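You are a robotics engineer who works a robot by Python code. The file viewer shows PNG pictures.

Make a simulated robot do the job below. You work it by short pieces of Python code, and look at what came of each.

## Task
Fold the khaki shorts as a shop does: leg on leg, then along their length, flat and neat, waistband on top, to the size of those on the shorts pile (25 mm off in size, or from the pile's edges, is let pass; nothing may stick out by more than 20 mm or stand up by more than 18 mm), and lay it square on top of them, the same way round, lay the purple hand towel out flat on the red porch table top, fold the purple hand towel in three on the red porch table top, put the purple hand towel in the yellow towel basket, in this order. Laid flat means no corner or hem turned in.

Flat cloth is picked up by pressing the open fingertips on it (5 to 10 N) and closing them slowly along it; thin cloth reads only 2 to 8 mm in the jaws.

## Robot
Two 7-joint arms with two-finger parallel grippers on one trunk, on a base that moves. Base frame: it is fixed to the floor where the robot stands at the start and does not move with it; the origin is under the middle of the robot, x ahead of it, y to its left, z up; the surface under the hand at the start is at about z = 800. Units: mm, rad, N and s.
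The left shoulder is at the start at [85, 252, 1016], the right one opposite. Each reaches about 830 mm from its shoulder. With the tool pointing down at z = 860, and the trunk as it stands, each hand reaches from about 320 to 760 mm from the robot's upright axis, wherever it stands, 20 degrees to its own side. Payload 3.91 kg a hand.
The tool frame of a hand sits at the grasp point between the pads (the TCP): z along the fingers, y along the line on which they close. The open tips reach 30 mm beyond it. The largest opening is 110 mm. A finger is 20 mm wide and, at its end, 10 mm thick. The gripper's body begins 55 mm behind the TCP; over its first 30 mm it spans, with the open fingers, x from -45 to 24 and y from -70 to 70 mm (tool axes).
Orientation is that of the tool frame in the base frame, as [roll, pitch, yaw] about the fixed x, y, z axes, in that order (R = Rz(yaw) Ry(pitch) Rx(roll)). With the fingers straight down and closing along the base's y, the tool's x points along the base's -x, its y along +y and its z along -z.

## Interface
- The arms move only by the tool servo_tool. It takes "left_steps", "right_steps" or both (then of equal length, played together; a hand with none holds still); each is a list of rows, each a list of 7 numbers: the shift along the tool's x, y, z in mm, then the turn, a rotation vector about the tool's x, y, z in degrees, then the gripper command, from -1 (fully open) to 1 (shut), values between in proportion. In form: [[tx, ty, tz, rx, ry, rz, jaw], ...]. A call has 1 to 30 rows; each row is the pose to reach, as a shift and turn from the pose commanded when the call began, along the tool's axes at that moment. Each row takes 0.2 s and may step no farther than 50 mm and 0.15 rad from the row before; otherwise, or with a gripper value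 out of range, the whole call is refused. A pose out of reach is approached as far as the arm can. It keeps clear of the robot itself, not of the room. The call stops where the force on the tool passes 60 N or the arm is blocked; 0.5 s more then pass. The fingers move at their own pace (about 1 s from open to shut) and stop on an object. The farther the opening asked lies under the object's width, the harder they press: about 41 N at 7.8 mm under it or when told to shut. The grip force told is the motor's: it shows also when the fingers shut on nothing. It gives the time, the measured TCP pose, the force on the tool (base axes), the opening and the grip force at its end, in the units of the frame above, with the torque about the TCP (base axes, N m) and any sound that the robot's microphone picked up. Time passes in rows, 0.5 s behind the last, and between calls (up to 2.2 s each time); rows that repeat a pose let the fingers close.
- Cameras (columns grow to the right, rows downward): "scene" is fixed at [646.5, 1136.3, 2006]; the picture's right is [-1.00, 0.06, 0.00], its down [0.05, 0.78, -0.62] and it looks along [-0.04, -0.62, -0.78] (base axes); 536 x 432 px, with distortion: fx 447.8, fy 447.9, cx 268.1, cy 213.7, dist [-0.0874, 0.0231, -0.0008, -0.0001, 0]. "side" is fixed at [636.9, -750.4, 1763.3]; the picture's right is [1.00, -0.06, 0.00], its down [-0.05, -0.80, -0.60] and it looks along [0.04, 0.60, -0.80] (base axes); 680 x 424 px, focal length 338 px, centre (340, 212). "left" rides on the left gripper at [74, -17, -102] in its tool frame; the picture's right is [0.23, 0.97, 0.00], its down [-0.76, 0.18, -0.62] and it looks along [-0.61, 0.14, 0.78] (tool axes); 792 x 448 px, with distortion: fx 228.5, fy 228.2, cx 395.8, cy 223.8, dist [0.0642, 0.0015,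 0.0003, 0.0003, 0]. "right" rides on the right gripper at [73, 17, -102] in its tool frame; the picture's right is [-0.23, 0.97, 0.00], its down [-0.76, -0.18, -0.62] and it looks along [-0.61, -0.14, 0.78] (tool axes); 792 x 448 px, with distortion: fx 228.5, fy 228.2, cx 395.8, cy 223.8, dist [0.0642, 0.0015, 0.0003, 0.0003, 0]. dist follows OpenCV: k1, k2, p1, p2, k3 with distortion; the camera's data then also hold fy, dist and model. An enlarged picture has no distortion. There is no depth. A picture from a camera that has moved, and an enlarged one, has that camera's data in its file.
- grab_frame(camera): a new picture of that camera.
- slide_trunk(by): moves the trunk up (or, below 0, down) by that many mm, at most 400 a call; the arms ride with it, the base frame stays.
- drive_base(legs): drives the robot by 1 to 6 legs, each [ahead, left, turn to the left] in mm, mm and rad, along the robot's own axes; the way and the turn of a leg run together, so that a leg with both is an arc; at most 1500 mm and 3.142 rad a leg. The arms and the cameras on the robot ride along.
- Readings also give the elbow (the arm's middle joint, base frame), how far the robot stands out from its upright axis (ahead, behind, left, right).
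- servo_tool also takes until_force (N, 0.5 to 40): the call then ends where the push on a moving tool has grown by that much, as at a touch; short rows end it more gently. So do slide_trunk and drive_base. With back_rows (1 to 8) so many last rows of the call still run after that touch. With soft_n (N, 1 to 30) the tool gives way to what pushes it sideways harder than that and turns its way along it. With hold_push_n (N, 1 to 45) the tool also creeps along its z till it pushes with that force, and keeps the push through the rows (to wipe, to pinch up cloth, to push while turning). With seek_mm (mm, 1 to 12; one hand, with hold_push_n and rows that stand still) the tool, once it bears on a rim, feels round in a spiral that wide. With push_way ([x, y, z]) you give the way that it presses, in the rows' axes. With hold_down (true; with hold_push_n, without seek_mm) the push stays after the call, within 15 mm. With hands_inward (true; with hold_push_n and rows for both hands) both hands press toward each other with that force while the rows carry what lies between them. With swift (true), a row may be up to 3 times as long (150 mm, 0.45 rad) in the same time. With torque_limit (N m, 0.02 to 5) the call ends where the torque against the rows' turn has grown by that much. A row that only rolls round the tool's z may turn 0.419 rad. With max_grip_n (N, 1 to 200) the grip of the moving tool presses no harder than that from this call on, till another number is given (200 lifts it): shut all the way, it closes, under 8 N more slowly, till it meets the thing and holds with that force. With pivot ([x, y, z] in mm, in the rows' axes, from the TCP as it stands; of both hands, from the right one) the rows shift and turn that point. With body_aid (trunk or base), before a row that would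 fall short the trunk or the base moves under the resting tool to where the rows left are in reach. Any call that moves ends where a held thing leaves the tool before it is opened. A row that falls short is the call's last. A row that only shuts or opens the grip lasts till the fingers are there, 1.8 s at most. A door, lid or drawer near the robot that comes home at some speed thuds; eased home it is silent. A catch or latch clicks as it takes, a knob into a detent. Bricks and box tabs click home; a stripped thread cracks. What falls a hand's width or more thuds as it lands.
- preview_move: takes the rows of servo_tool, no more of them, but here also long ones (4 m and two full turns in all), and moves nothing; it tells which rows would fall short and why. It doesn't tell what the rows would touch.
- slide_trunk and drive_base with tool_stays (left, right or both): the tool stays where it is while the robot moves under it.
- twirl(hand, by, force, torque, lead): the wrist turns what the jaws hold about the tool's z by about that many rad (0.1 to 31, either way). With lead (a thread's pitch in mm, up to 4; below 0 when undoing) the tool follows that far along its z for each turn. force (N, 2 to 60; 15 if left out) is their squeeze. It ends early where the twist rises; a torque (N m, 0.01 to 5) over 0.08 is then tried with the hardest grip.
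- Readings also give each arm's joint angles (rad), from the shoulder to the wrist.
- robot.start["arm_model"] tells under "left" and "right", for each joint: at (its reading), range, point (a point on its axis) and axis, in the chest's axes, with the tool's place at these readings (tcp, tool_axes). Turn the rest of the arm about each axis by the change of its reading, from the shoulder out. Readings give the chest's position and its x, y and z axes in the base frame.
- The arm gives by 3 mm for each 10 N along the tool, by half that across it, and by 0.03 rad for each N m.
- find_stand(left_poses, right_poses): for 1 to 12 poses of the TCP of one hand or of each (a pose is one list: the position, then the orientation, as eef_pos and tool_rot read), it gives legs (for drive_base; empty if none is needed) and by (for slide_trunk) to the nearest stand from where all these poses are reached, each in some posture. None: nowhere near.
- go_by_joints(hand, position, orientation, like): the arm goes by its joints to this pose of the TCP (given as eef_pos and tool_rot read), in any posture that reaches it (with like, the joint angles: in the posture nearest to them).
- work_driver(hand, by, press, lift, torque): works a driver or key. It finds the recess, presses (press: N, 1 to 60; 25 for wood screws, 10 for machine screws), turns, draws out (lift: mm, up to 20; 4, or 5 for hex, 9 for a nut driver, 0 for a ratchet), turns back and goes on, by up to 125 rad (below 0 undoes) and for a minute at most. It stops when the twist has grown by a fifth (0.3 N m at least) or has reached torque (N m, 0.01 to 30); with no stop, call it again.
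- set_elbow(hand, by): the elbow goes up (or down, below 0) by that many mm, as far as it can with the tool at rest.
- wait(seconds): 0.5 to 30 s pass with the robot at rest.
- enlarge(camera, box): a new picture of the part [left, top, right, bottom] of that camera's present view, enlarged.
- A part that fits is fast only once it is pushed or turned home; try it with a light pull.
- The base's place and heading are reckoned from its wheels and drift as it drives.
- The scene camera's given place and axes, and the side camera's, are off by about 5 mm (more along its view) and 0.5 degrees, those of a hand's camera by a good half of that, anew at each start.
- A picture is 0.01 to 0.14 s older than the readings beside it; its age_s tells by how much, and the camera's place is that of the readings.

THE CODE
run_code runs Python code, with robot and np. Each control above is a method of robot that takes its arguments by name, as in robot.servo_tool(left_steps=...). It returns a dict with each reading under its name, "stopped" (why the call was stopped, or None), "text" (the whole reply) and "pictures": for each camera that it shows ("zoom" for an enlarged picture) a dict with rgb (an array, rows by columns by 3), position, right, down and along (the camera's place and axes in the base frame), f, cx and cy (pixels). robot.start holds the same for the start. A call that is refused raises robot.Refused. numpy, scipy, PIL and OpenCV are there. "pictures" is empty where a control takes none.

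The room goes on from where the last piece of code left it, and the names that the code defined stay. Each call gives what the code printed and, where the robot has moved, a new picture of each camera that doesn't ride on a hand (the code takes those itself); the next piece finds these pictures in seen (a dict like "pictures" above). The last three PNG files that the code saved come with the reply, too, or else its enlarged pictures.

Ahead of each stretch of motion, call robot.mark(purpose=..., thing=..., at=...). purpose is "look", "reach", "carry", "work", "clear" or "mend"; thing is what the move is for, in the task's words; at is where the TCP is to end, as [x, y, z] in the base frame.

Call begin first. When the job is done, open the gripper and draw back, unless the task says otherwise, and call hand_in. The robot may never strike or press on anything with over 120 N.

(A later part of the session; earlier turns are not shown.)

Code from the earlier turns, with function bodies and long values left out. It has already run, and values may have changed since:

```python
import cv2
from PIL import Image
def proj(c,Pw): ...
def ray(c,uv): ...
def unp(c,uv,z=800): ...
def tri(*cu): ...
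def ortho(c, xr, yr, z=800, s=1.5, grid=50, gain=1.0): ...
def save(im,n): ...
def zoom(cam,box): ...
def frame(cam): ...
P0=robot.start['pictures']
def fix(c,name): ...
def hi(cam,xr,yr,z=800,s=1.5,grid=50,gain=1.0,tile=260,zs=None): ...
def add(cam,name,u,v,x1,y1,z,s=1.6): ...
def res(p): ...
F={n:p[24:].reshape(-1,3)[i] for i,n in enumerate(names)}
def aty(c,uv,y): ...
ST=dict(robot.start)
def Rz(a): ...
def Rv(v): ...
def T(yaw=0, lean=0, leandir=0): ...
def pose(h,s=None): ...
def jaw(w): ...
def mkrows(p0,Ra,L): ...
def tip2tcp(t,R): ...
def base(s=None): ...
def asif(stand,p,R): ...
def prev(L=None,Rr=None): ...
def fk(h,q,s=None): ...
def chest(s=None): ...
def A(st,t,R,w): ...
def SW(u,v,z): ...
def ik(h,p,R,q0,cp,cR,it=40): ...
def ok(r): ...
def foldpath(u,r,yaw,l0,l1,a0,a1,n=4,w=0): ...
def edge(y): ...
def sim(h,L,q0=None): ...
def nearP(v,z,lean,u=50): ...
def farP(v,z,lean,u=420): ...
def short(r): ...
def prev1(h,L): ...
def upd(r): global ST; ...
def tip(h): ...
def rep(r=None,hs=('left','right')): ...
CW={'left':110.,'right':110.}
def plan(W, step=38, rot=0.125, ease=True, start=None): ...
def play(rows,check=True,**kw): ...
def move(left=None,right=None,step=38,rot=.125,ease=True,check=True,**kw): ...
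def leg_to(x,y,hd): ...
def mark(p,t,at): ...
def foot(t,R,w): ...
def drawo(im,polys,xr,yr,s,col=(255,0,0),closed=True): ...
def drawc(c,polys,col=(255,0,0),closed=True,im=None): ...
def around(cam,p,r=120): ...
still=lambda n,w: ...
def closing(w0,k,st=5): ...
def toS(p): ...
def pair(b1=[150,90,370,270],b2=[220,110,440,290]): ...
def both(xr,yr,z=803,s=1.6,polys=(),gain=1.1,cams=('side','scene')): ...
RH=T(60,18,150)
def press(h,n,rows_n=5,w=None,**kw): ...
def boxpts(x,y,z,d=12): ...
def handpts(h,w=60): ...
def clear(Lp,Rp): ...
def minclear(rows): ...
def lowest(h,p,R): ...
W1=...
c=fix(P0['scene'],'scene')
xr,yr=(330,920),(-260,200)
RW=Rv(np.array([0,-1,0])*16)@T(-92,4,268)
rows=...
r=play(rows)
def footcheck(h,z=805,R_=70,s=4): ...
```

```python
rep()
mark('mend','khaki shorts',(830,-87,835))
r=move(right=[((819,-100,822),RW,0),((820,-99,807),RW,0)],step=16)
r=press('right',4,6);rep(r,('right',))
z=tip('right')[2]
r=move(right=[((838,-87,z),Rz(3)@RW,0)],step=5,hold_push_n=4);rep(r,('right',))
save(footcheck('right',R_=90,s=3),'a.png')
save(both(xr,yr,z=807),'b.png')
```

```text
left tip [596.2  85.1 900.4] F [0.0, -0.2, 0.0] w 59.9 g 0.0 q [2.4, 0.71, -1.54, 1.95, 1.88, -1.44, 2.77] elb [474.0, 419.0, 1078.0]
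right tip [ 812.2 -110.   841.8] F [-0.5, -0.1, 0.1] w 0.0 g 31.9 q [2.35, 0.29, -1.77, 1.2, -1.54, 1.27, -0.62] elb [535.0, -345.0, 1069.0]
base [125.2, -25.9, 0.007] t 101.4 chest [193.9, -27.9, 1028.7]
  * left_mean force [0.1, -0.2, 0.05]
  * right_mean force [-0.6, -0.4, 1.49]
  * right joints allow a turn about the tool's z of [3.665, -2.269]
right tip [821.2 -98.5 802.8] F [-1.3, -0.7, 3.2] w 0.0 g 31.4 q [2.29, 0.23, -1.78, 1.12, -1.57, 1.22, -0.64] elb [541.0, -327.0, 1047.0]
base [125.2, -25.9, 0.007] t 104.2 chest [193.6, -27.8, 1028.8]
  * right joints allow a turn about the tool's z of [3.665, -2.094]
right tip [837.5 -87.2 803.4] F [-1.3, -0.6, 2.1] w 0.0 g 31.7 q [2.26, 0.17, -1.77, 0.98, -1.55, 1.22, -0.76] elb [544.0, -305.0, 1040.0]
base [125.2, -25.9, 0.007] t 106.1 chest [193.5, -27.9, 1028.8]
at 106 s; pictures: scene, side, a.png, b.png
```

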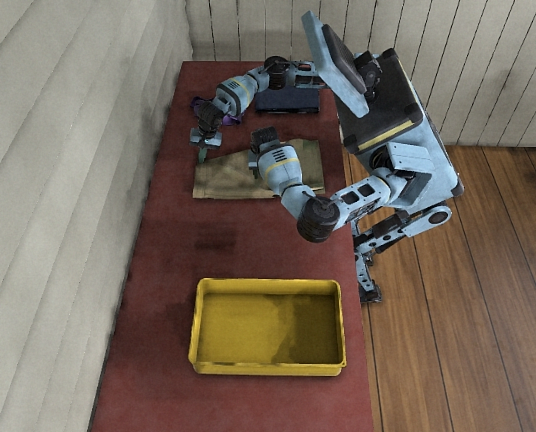

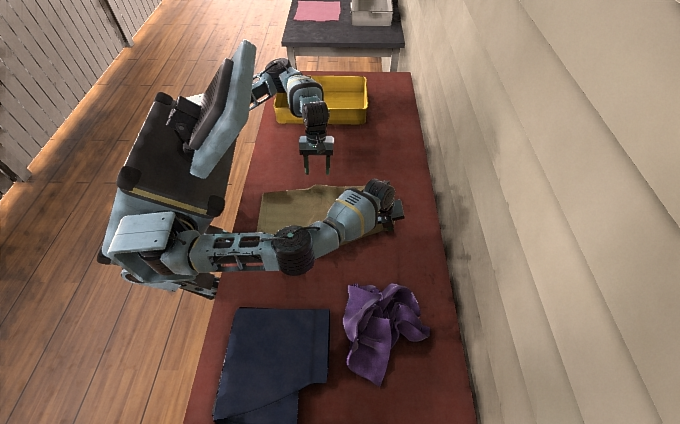

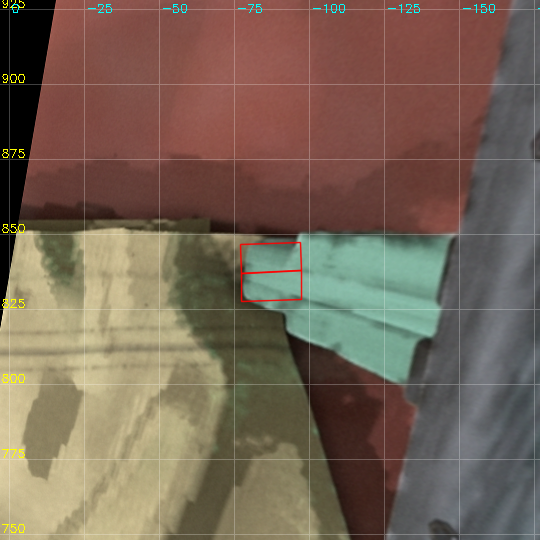

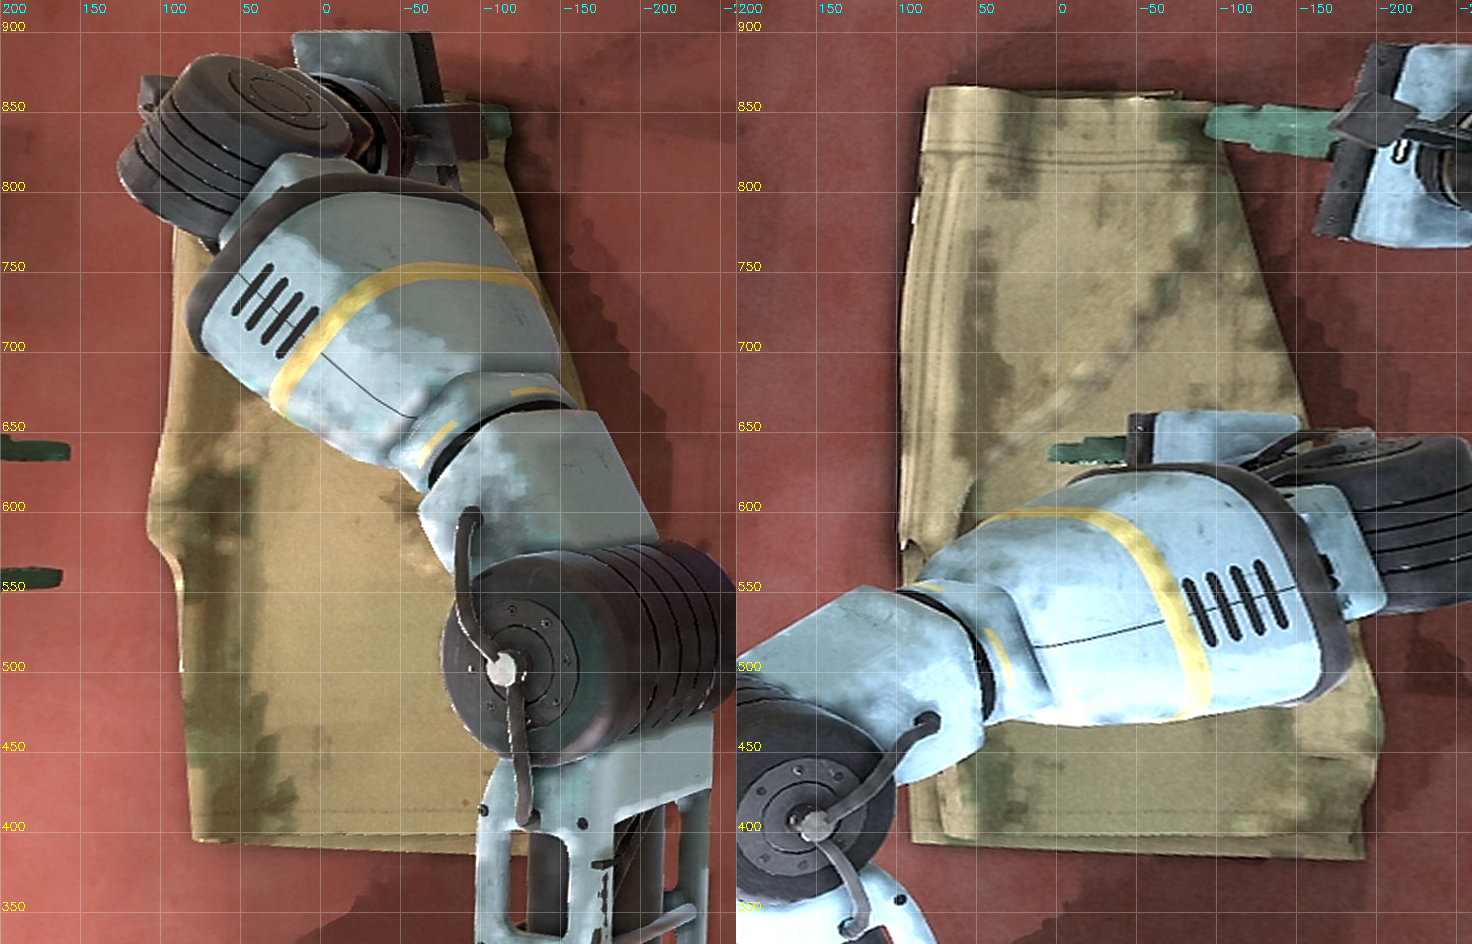

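```python
cr=P0['right']
print('wall foot by right cam',[unp(cr,uv,0).round() for uv in[(165,2),(185,35),(202,64)]])
TH2=-3.5
def RL(phi,out=15,th=TH2): return Rz(th)@Rv([0,-phi,0])@T(90,out,90)
def RR(phi,out=15,th=TH2): return Rz(th)@Rv([0,-phi,0])@T(-90,out,270)
b=base();S0=(b[0],b[1],np.degrees(b[2]))
def seq(Sp,phi0=0,phiT=30,phiE=60):
    L=[(S0,(590,62,860),RL(0)),(S0,(590,62,808),RL(0)),(S0,(590,62,1120),RL(phi0)),(Sp,(620,-430,1110),RL(phiT)),(Sp,(500,-430,960),RL((phiT+phiE)/2)),(Sp,(378,-428,842),RL(phiE)),(Sp,(320,-428,880),RL(phiE))]
    Rr=[(S0,(578,-128,860),RR(0)),(S0,(578,-128,808),RR(0)),(S0,(578,-128,1120),RR(phi0)),(Sp,(608,-620,1110),RR(phiT)),(Sp,(488,-620,960),RR((phiT+phiE)/2)),(Sp,(366,-618,842),RR(phiE)),(Sp,(308,-618,880),RR(phiE))]
    return [A(s,t,R,6) for s,t,R in L],[A(s,t,R,6) for s,t,R in Rr]
for Sp in[(-120,-480,-3.5),(-170,-480,-3.5),(-120,-400,-3.5),(-120,-360,-15),(-170,-360,-15)]:
    for ph in[(20,40,60)]:
        L,Rr=seq(Sp,*ph);print(Sp,ph,prev(L,Rr)['text'][:420],[round(clear(a,b_)) for a,b_ in zip(L,Rr)])
save(footcheck('left',z=807,R_=110,s=3),'a.png')
```

```text
wall foot by right cam [array([   36., -1037.,     0.]), array([  124., -1045.,     0.]), array([  213., -1054.,     0.])]
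(-120, -480, -3.5) (20, 40, 60) left hand would fall short: row 7 (row 7: joint 4 at its end (1 is at the shoulder); short by 67.0 mm and 0.0 rad; the last pose is in reach with the trunk moved by 150.0 mm; with body_aid the robot looks for a place from which the rows are in reach)
right hand would fall short: row 3, 6, 7 (row 3: the arm would meet the robot's body; short by 12.0 mm and 0.017 rad; the last pose is in reach with the trunk moved by 1 [51, 51, 51, 51, 51, 51, 51]
(-170, -480, -3.5) (20, 40, 60) left hand would fall short: row 7 (row 7: joint 4 at its end (1 is at the shoulder); short by 15.0 mm and 0.0 rad; the last pose is in reach with the trunk moved by 50.0 mm; with body_aid the robot looks for a place from which the rows are in reach)
right hand would fall short: row 3, 7 (row 3: the arm would meet the robot's body; short by 12.0 mm and 0.017 rad; the last pose is in reach with the trunk moved by 100.0 [51, 51, 51, 51, 51, 51, 51]
(-120, -400, -3.5) (20, 40, 60) right hand would fall short: row 3, 6, 7 (row 3: the arm would meet the robot's body; short by 12.0 mm and 0.017 rad; the last pose is in reach with the trunk moved by 150.0 mm; with body_aid the robot looks for a place from which the rows are in reach) [51, 51, 51, 51, 51, 51, 51]
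(-120, -360, -15) (20, 40, 60) left hand would fall short: row 7 (row 7: joint 4, 6 at its end (1 is at the shoulder); short by 18.0 mm and 0.0 rad; the last pose is in reach with the trunk moved by 50.0 mm; with body_aid the robot looks for a place from which the rows are in reach)
right hand would fall short: row 3, 7 (row 3: the arm would meet the robot's body; short by 12.0 mm and 0.017 rad; the last pose is in reach with the trunk moved by 10 [51, 51, 51, 51, 51, 51, 51]
(-170, -360, -15) (20, 40, 60) right hand would fall short: row 3, 4 (row 3: the arm would meet the robot's body; short by 12.0 mm and 0.017 rad; another posture of the arm reaches the last pose; with body_aid the robot looks for a place from which the rows are in reach) [51, 51, 51, 51, 51, 51, 51]
at 106 s; pictures: scene, side, a.png
```

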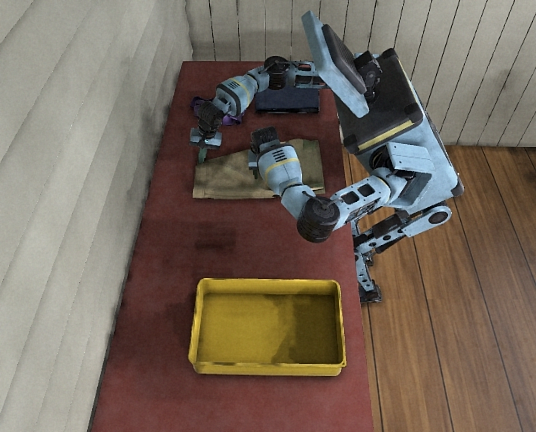

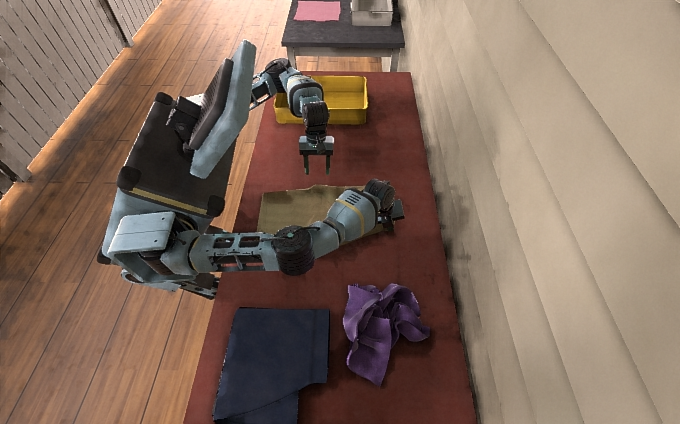

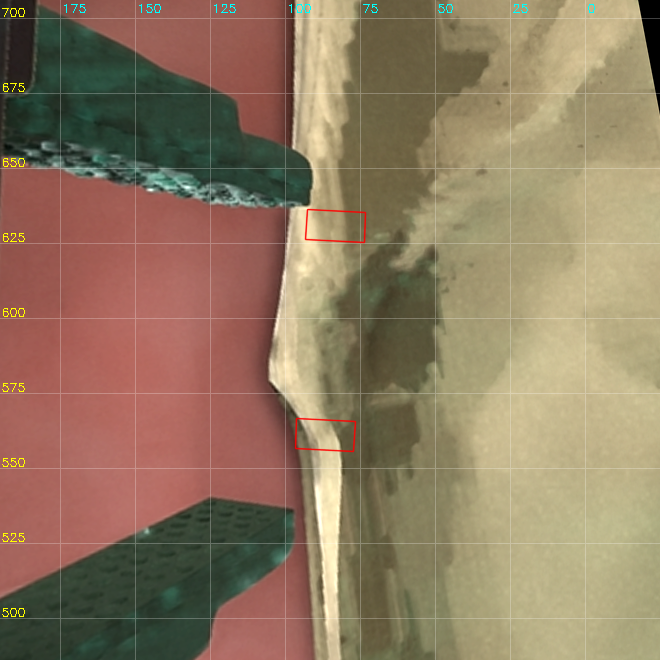

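```python
mark('reach','khaki shorts',(573,-116,870))
t=tip('right')
rows=plan({'left':[((594,82,892),RL(0),66),((590,70,868),RL(0),70),((587,62,842),RL(0),70)],
           'right':[(t+[-6,-3,26],RW,10),((680,-125,880),RR(6,12),60),((572,-118,842),RR(0),70)]},step=34)
print(minclear(rows));r=play(rows);rep(r)
save(np.hstack([footcheck(h,z=809,R_=90,s=3) for h in('left','right')]),'a.png')
save(np.hstack([drawc(around('side',(tip('right')+tip('left'))/2,190),foot(tip('right'),pose('right')[1],70)+foot(tip('left'),pose('left')[1],70))[:424],drawc(around('scene',(tip('right')+tip('left'))/2,170),foot(tip('right'),pose('right')[1],70)+foot(tip('left'),pose('left')[1],70))[:424]]),'b.png')
```

```text
41
  * left joints allow a turn about the tool's z of [5.76, -0.175]
  * right joints allow a turn about the tool's z of [3.142, -2.793]
left tip [586.5  62.1 841.9] F [0.3, -0.2, 0.0] w 70.0 g 0.0 q [2.32, 0.67, -1.61, 2.0, 1.77, -1.32, 2.82] elb [486.0, 408.0, 1053.0]
right tip [ 572.  -117.9  841.7] F [-0.3, -0.3, 0.1] w 70.1 g 0.1 q [2.39, 0.7, -1.69, 2.09, -1.39, 1.25, -0.13] elb [481.0, -470.0, 1070.0]
base [125.2, -25.9, 0.007] t 108.8 chest [194.1, -27.7, 1027.4]
at 109 s; pictures: scene, side, a.png, b.png
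```

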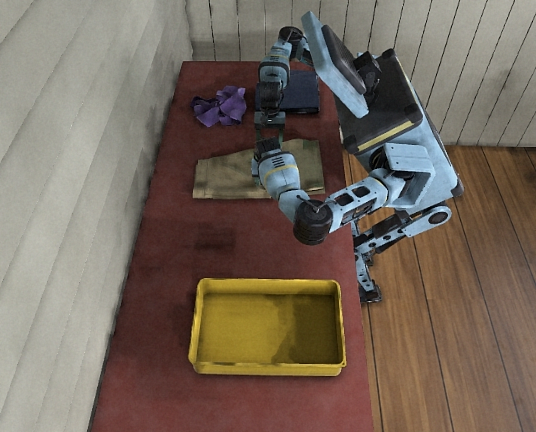

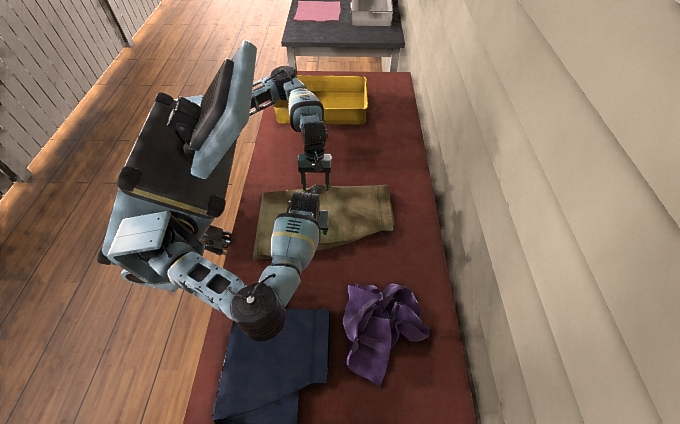

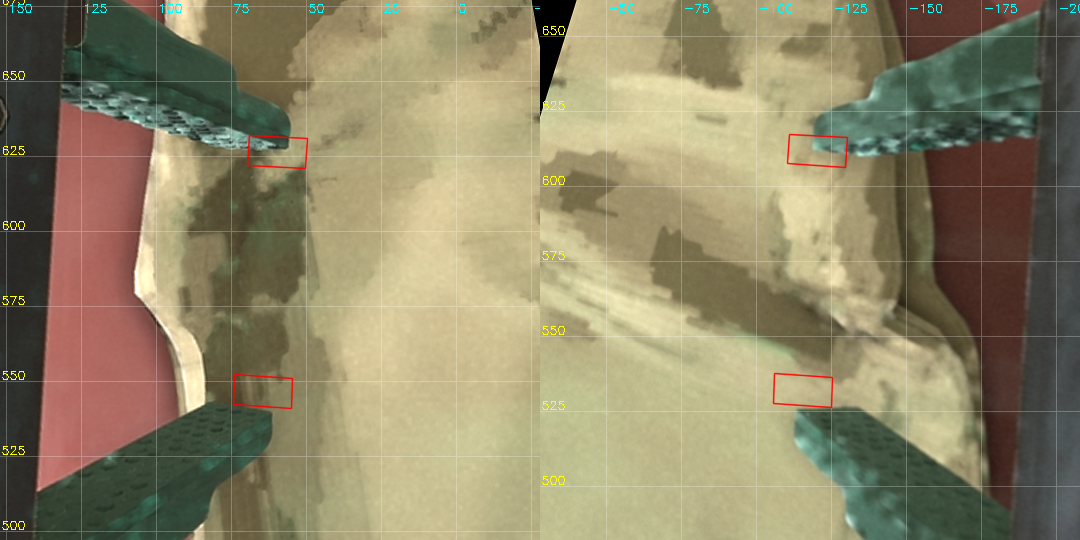

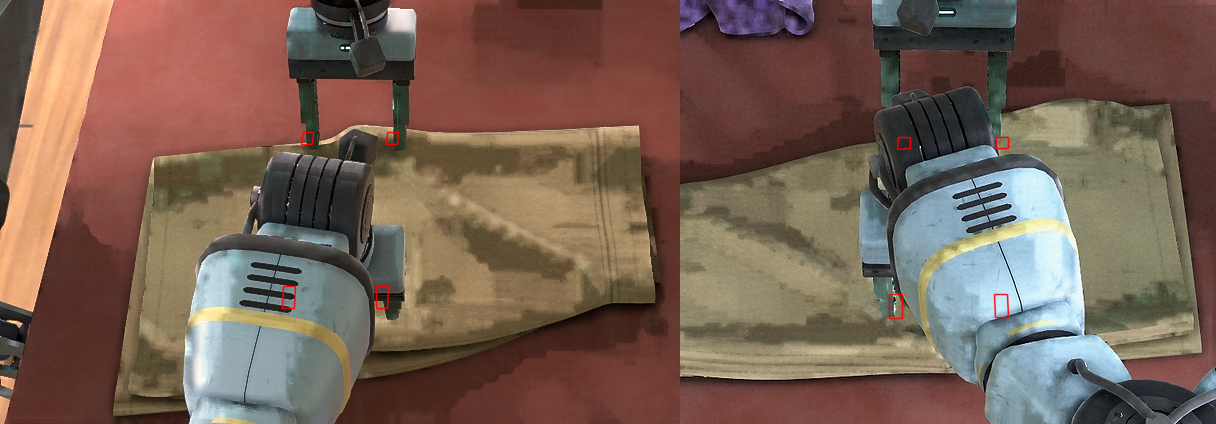

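```python
mark('work','khaki shorts',(586,62,838))
r=move(left=[((586,62,817),RL(0),70)],right=[((572,-118,817),RR(0),70)],step=14)
PW=[-0.259,0,0.966]
r=upd(robot.servo_tool(left_steps=still(7,70)+closing(70,0),right_steps=still(7,70)+closing(70,0),hold_push_n=9,push_way=PW));CW.update(left=0,right=0);rep(r)
save(np.hstack([zoom('left',[230,50,560,240])['rgb'],zoom('right',[230,50,560,240])['rgb']]),'a.png')
save(both(xr,yr,z=807),'b.png')
```

```text
* left_mean force [1.04, -0.24, 8.48]
  * right_mean force [-1.0, 0.55, 8.4]
  * left joints allow a turn about the tool's z of [5.76, -0.175]
  * right joints allow a turn about the tool's z of [3.142, -2.793]
left tip [586.7  61.2 808.9] F [0.9, 0.0, 9.7] w 11.3 g 40.8 q [2.25, 0.67, -1.64, 2.0, 1.69, -1.28, 2.82] elb [488.0, 409.0, 1033.0]
right tip [ 571.5 -117.2  806.5] F [-1.9, 1.1, 9.0] w 9.0 g 19.3 q [2.31, 0.7, -1.72, 2.09, -1.47, 1.2, -0.14] elb [484.0, -471.0, 1048.0]
base [125.2, -25.9, 0.007] t 119.6 chest [193.1, -27.7, 1027.5]
at 120 s; pictures: scene, side, a.png, b.png
```

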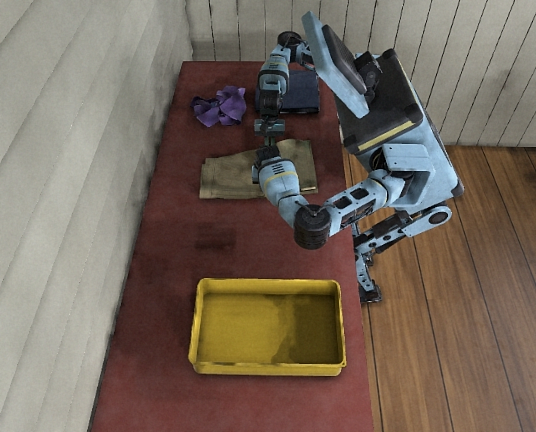

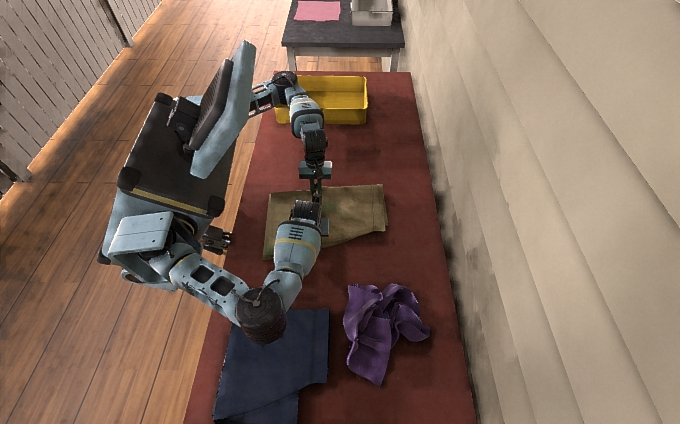

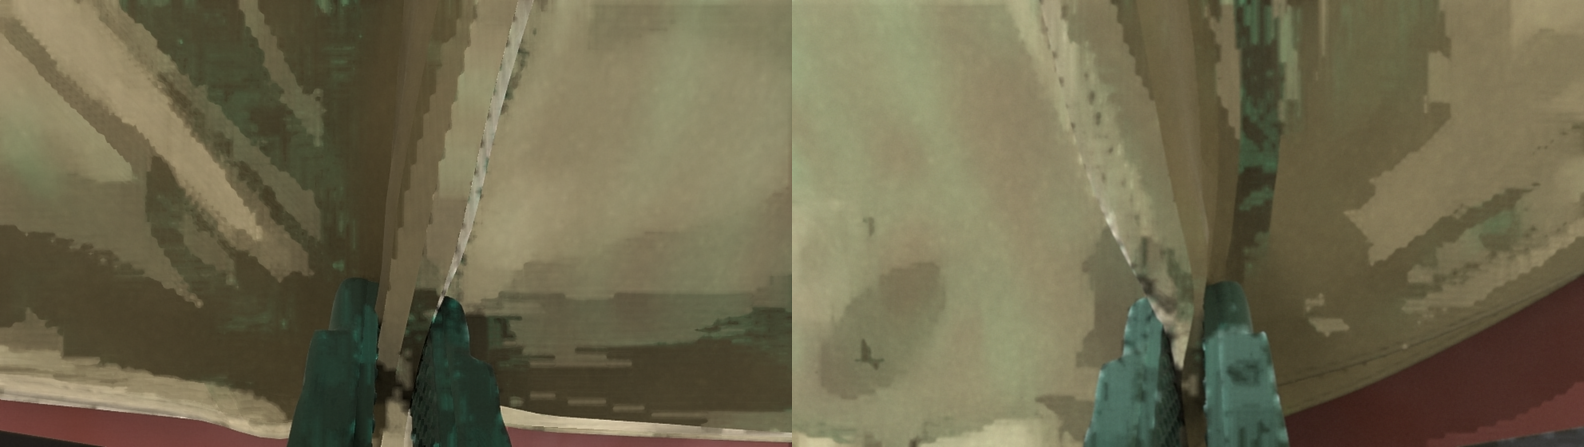

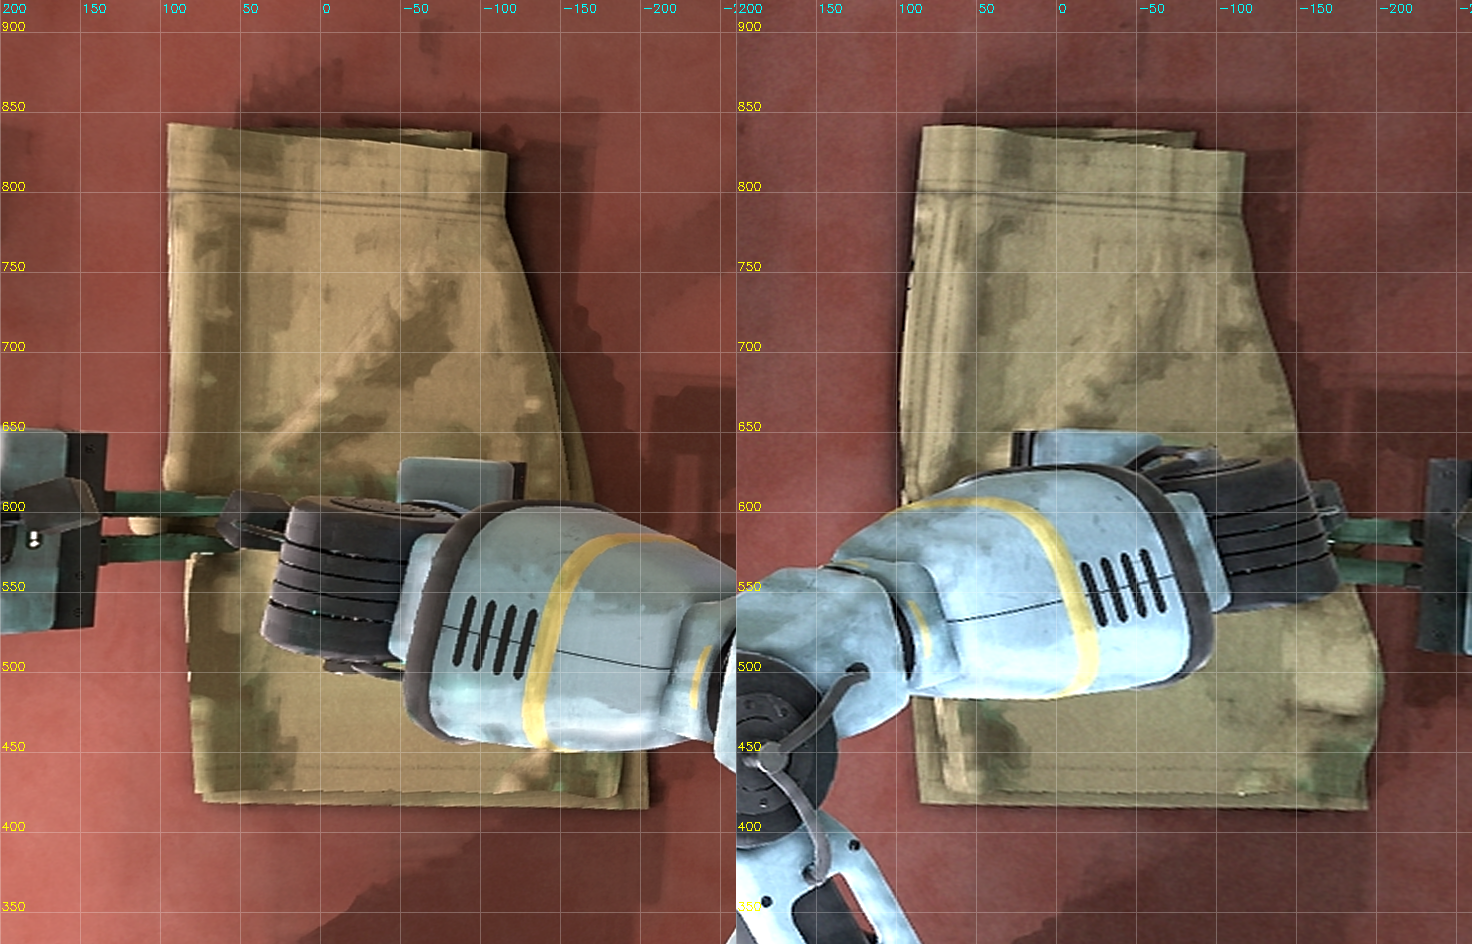

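```python
mark('work','khaki shorts',(605,60,1135))
pl,pr=tip('left'),tip('right')
r=move(left=[(pl+[0,0,30],RL(0),0),(pl+[2,0,100],RL(0),0)],right=[(pr+[0,0,30],RR(0),0),(pr+[2,0,100],RR(0),0)],step=22);rep(r)
save(pair([180,90,350,220],[230,130,430,290]),'a.png')
save(np.vstack([frame('left')['rgb'],frame('right')['rgb']]),'b.png')
```

```text
* left joints allow a turn about the tool's z of [5.76, -0.175]
  * right joints allow a turn about the tool's z of [3.316, -2.793]
left tip [588.8  61.7 905.1] F [0.4, -0.7, -0.8] w 11.0 g 41.4 q [2.4, 0.65, -1.52, 1.95, 1.88, -1.43, 2.81] elb [484.0, 404.0, 1079.0]
right tip [ 574.1 -117.9  901.9] F [-0.1, 0.5, -1.0] w 8.6 g 17.6 q [2.47, 0.69, -1.6, 2.04, -1.27, 1.36, -0.15] elb [477.0, -467.0, 1095.0]
base [125.2, -25.9, 0.007] t 121.5 chest [194.0, -27.7, 1028.7]
at 122 s; pictures: scene, side, a.png, b.png
```

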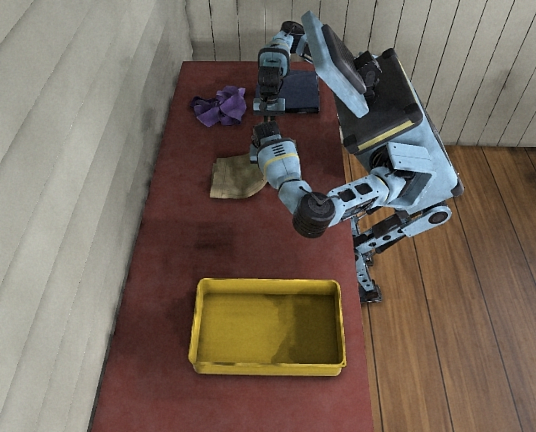

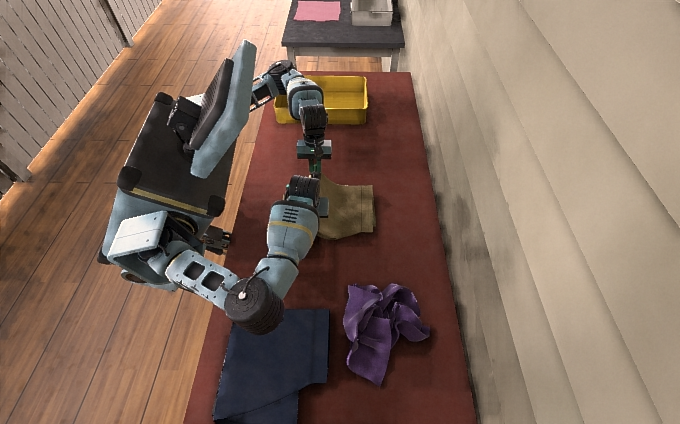

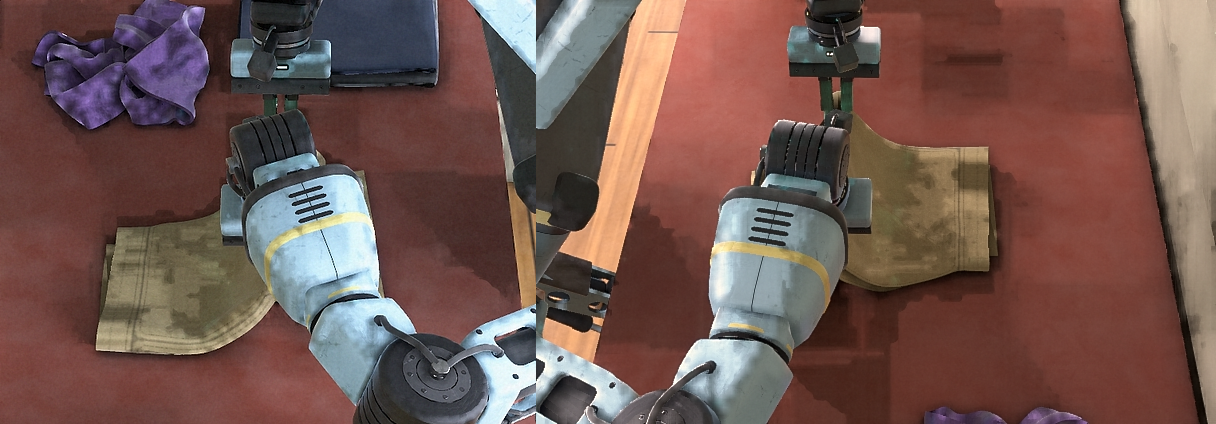

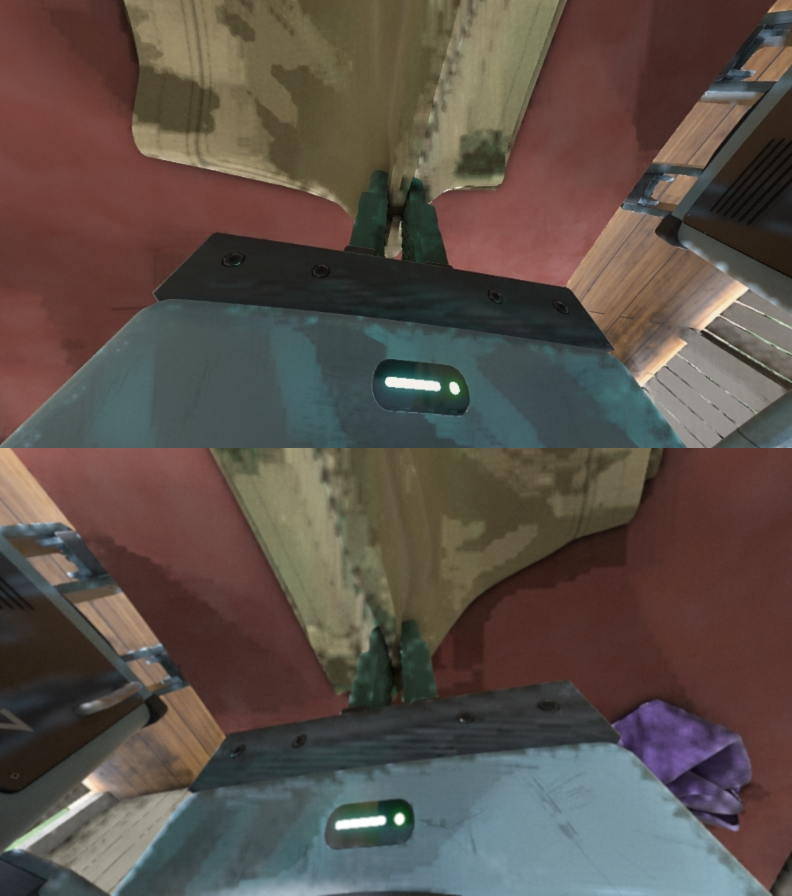

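```python
DL=pl.copy();DR=pr.copy()
dRL=(pr-pl)*[1,1,0]+[0,0,-2.5]      # right tip relative to left tip, as pinched
print(dRL)
def two(L,th=TH2):
    # L: list of (left tip, pitch); the right hand keeps its offset
    return dict(left=[(np.array(t,float),RL(ph,th=th),0) for t,ph in L],right=[(np.array(t,float)+Rz(th-TH2)@dRL,RR(ph,th=th),0) for t,ph in L])
mark('carry','khaki shorts',(680,56,1160))
r=move(**two([((594,61,1000),3),((612,60,1095),10),((680,56,1132),22)]),step=30);rep(r)
save(pair([180,50,350,220],[230,100,430,290]),'a.png')
b=base();S0=(b[0],b[1],np.degrees(b[2]))
def seq2(Sp,phiT=35,phiE=60):
    W=two([((625,-432,1100),phiT),((500,-428,950),(phiT+phiE)/2),((378,-424,842),phiE),((335,-422,870),phiE),((335,-422,930),phiE-20)])
    return [A(Sp,t,R,6) for t,R,w in W['left']],[A(Sp,t,R,6) for t,R,w in W['right']]
for Sp in[(-150,-430,-3.5),(-170,-430,-3.5),(-190,-430,-3.5),(-160,-390,-3.5),(-170,-400,-9)]:
    L,Rr=seq2(Sp);print(Sp,prev(L,Rr)['text'][:420])
    o=sim('right',Rr);cp,cR=chest()
    print('  elbow y',[round((Rz(Sp[2]-S0[2])@(cp+cR@fk('right',q)[2][3]-[S0[0],S0[1],0]))[1]+Sp[1]) for k,q in o])
```

```text
[ -15.20413077 -178.41187411   -2.5       ]
  * left joints allow a turn about the tool's z of [5.585, -0.524]
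  * right joints allow a turn about the tool's z of [3.491, -2.618]
left tip [ 680.3   56.6 1131.4] F [0.4, -1.8, -1.2] w 9.8 g 40.7 q [2.72, 0.48, -1.38, 1.47, 1.85, -1.61, 2.55] elb [471.0, 354.0, 1180.0]
right tip [ 665.3 -122.5 1129. ] F [0.2, 1.7, -1.3] w 8.4 g 17.2 q [2.74, 0.53, -1.38, 1.58, -1.31, 1.63, -0.41] elb [465.0, -421.0, 1183.0]
base [125.2, -25.9, 0.007] t 124.2 chest [194.3, -27.9, 1027.8]
(-150, -430, -3.5) right hand would fall short: row 3, 4, 5 (row 3: joint 5 at its end (1 is at the shoulder); short by 4.0 mm and 0.0 rad; another posture of the arm reaches the last pose; with body_aid the robot looks for a place from which the rows are in reach)
  elbow y [-756, -915, -947, -939, -935]
(-170, -430, -3.5) left hand would fall short: row 1 (row 1: the arm is stretched; short by 17.0 mm and 0.017 rad; another posture of the arm reaches the last pose; with body_aid the robot looks for a place from which the rows are in reach)
right hand would fall short: row 4, 5 (row 4: joint 4, 5 at its end (1 is at the shoulder); short by 17.0 mm and 0.0 rad; another posture of the arm reaches the last pose; with body_aid the robot lo
  elbow y [-709, -905, -943, -943, -934]
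(-190, -430, -3.5) left hand would fall short: row 1 (row 1: the arm is stretched; short by 43.0 mm and 0.035 rad; another posture of the arm reaches the last pose; with body_aid the robot looks for a place from which the rows are in reach)
right hand would fall short: row 1 (row 1: the arm is stretched; short by 20.0 mm and 0.017 rad; another posture of the arm reaches the last pose; with body_aid the robot looks for a place from whic
  elbow y [-709, -895, -942, -950, -943]
(-160, -390, -3.5) left hand would fall short: row 1 (row 1: the arm is stretched; short by 24.0 mm and 0.017 rad; another posture of the arm reaches the last pose; with body_aid the robot looks for a place from which the rows are in reach)
right hand would fall short: row 4, 5 (row 4: joint 4, 5 at its end (1 is at the shoulder); short by 32.0 mm and 0.0 rad; another posture of the arm reaches the last pose; with body_aid the robot lo
  elbow y [-719, -894, -938, -943, -935]
(-170, -400, -9) right hand would fall short: row 1 (row 1: the arm is stretched; short by 25.0 mm and 0.017 rad; another posture of the arm reaches the last pose; with body_aid the robot looks for a place from which the rows are in reach)
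  elbow y [-695, -884, -935, -944, -933]
at 126 s; pictures: scene, side, a.png
```

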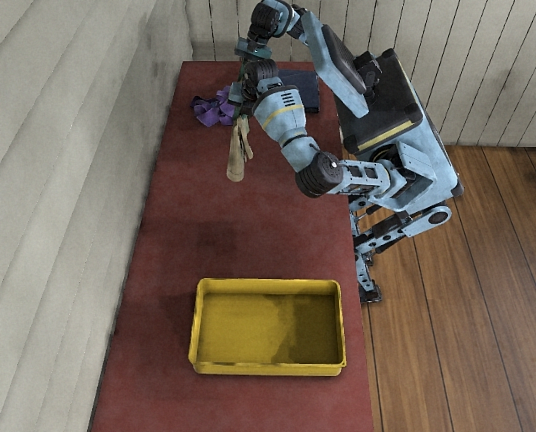

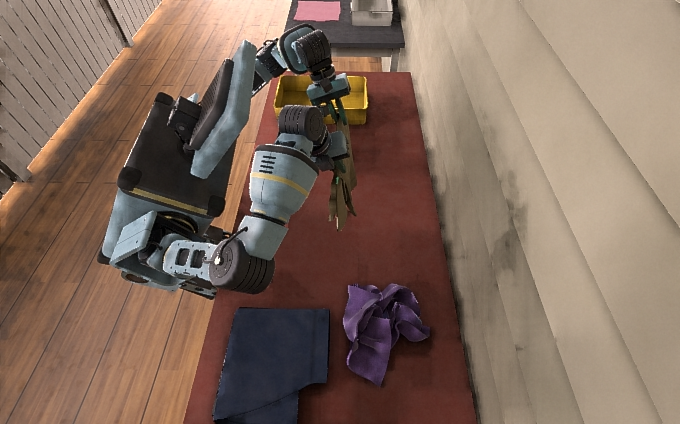

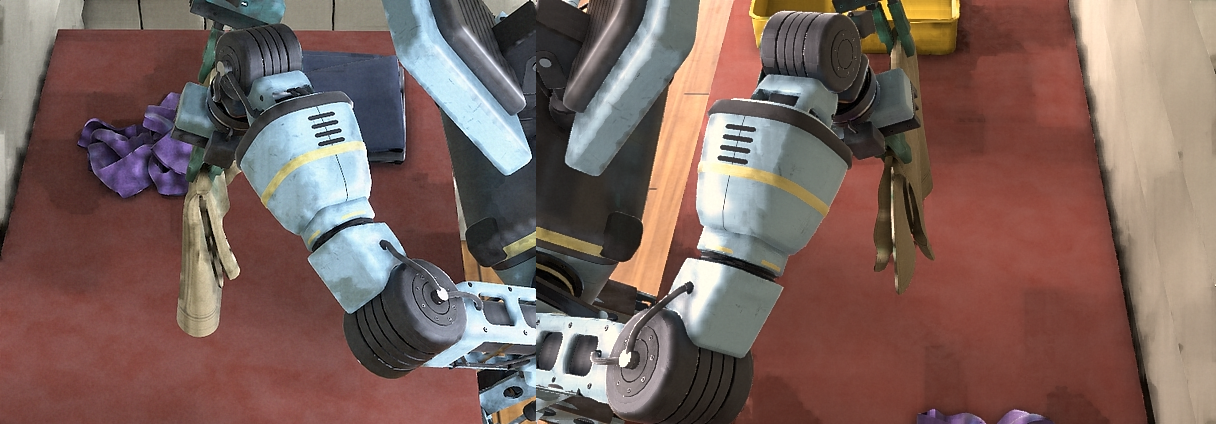

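```python
def laypath(x0=632,y0=-436):
    pts=[(0,1100,55),(0,1058,58),(36,1048,58),(62,1016,58),(82,984,58),(122,972,59),(170,938,60),(218,888,60),(246,852,60),(254,842,60)]
    return [((x0-d,y0+d*np.tan(np.radians(3.5)),z),ph) for d,z,ph in pts]
def seq3(Sp):
    W=two(laypath()+[((340,-418,866),60),((345,-418,930),45)])
    return [A(Sp,t,R,6) for t,R,w in W['left']],[A(Sp,t,R,6) for t,R,w in W['right']]
for Sp in[(-200,-340,-12),(-200,-340,-18),(-190,-300,-18),(-215,-380,-10),(-180,-300,-24),(-200,-380,-16)]:
    L,Rr=seq3(Sp);print(Sp,prev(L,Rr)['text'][:300])
    o=sim('right',Rr);cp,cR=chest()
    print('  elbow y',[round((Rz(Sp[2]-S0[2])@(cp+cR@fk('right',q)[2][3]-[S0[0],S0[1],0]))[1]+Sp[1]) for k,q in o])
```

```text
(-200, -340, -12) every row is in reach
  elbow y [-635, -708, -763, -795, -814, -839, -867, -884, -891, -894, -906, -895]
(-200, -340, -18) right hand would fall short: row 1, 2 (row 1: the arm is stretched; short by 41.0 mm and 0.087 rad; another posture of the arm reaches the last pose; with body_aid the robot looks for a place from which the rows are in reach)
  elbow y [-674, -662, -729, -768, -792, -821, -851, -874, -882, -885, -898, -882]
(-190, -300, -18) right hand would fall short: row 1, 2 (row 1: the arm is stretched; short by 33.0 mm and 0.07 rad; another posture of the arm reaches the last pose; with body_aid the robot looks for a place from which the rows are in reach)
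  elbow y [-641, -613, -599, -603, -607, -614, -628, -642, -655, -661, -664, -622]
(-215, -380, -10) right hand would fall short: row 1 (row 1: the arm is stretched; short by 8.0 mm and 0.017 rad; another posture of the arm reaches the last pose; with body_aid the robot looks for a place from which the rows are in reach)
  elbow y [-639, -634, -634, -637, -638, -641, -645, -652, -663, -666, -659, -630]
(-180, -300, -24) left hand would fall short: row 12 (row 12: the arm would meet the robot's body; short by 25.0 mm and 0.087 rad; another posture of the arm reaches the last pose; with body_aid the robot looks for a place from which the rows are in reach)
right hand would fall short: row 1, 2 (row 1: the arm is stre
  elbow y [-650, -655, -685, -734, -760, -790, -821, -845, -856, -857, -870, -850]
(-200, -380, -16) right hand would fall short: row 1 (row 1: the arm is stretched; short by 26.0 mm and 0.052 rad; another posture of the arm reaches the last pose; with body_aid the robot looks for a place from which the rows are in reach)
  elbow y [-695, -683, -764, -798, -819, -846, -875, -895, -904, -906, -919, -903]
at 128 s; pictures: scene, side
```

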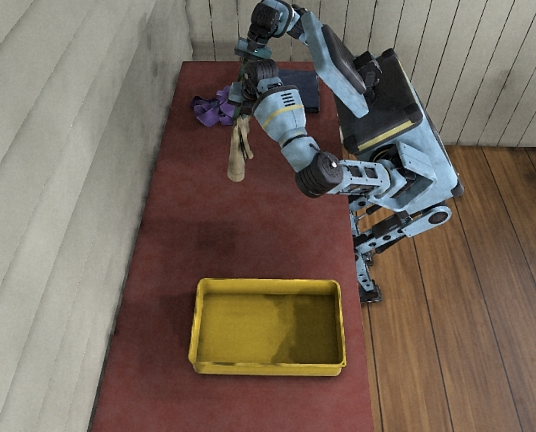

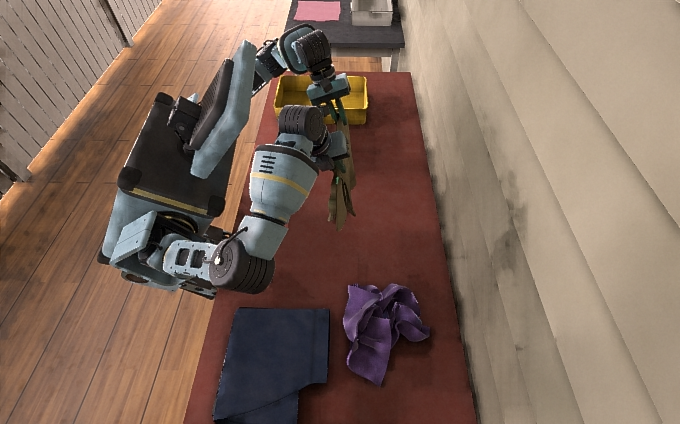

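```python
mark('carry','khaki shorts',(600,-430,1115))
r=upd(robot.drive_base(legs=[leg_to(-198,-330,-12)]));rep(r)
if not r['stopped']:
    t=tip('left')
    r=move(**two([(t*.45+np.array([622,-436,1125])*.55,42),((622,-436,1098),57)]),step=26);rep(r)
    save(pair([200,10,350,130],[240,260,420,424]),'a.png')
    save(np.vstack([frame('left')['rgb'],frame('right')['rgb']]),'b.png')
```

```text
left tip [ 371.2 -364.3 1131.3] F [0.1, -2.2, -0.9] w 9.8 g 40.9 q [2.72, 0.48, -1.38, 1.48, 1.85, -1.61, 2.56] elb [226.0, -31.0, 1180.0]
right tip [ 320.3 -537.  1129. ] F [0.1, 1.7, -1.1] w 8.4 g 16.8 q [2.74, 0.53, -1.38, 1.58, -1.31, 1.63, -0.41] elb [64.0, -789.0, 1182.0]
base [-189.9, -337.4, -0.199] t 131.8 chest [-121.5, -348.8, 1028.0]
  * left joints allow a turn about the tool's z of [5.411, -0.524]
  * right joints allow a turn about the tool's z of [4.363, -1.571]
left tip [ 621.2 -438.  1097.7] F [0.7, -3.7, -1.1] w 8.9 g 36.6 q [2.53, 0.17, -1.58, 0.91, 1.21, -0.99, 2.44] elb [257.0, -141.0, 1130.0]
right tip [ 607.1 -613.9 1094.4] F [0.3, 3.2, -1.2] w 8.2 g 16.3 q [2.43, 0.27, -1.36, 0.77, -1.68, 0.92, -1.32] elb [144.0, -721.0, 1103.0]
base [-190.0, -337.5, -0.199] t 135.3 chest [-121.5, -348.8, 1027.8]
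at 137 s; pictures: scene, side, a.png, b.png
```

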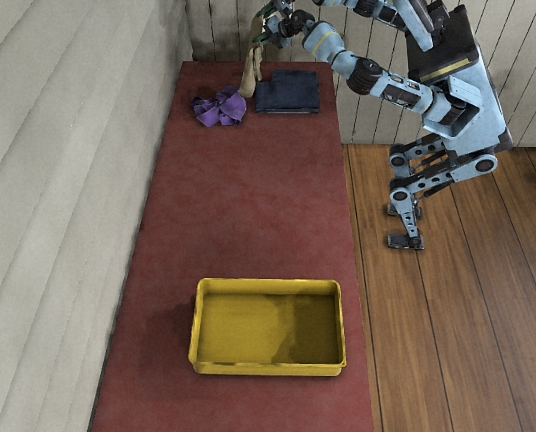

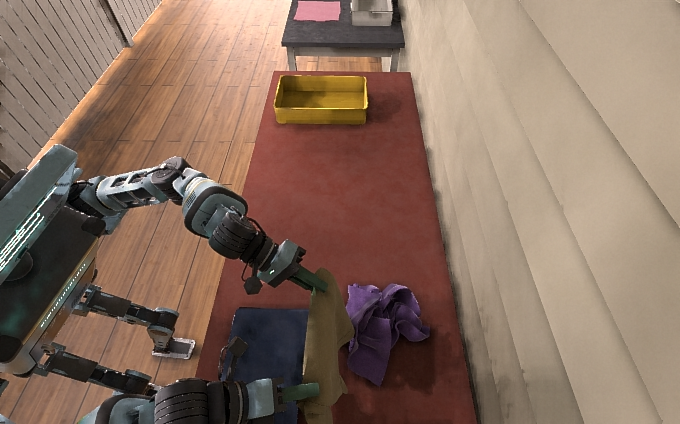

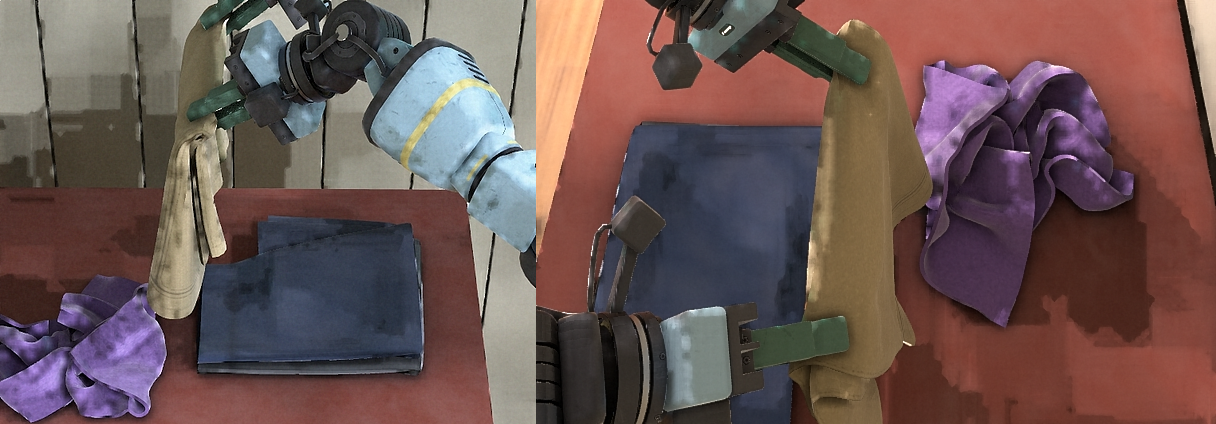

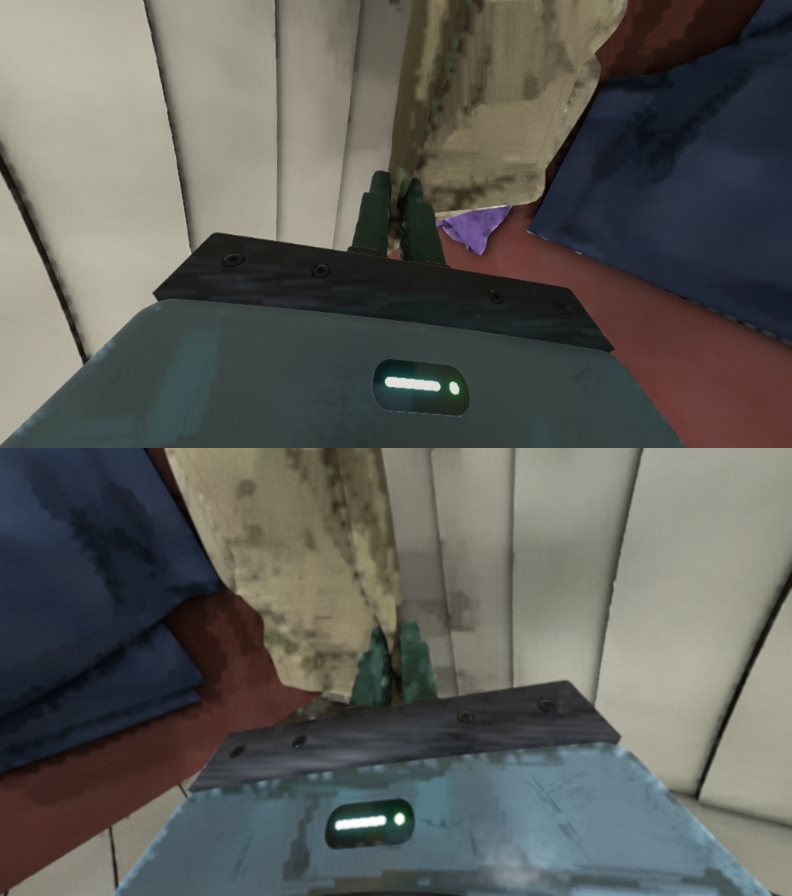

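```python
Za=fix(zoom('scene',[215,0,305,110]),'scene');Zb=fix(zoom('side',[280,260,380,424]),'side')
ft=[f for h in('left','right') for f in foot(tip(h),pose(h)[1],8)]
pile=[F[k] for k in('PFL','PWL','PWR')]+[np.array([540,-600,822]),F['PH1'],F['PH2'],F['PFR']]
up=lambda im,k:cv2.resize(im,None,fx=k,fy=k,interpolation=cv2.INTER_CUBIC)
save(up(drawc(Za,ft+[pile]),2),'a.png');save(up(drawc(Zb,ft+[pile]),2),'b.png')
for h in('left','right'):
    c=frame(h);save(drawc(c,[pile]),h+'.png')
save(np.vstack([np.array(Image.open(h+'.png')) for h in('left','right')]),'c.png')
import os
for h in('left','right'): os.remove(h+'.png')
```

```text
at 138 s; pictures: a.png, b.png, c.png
```

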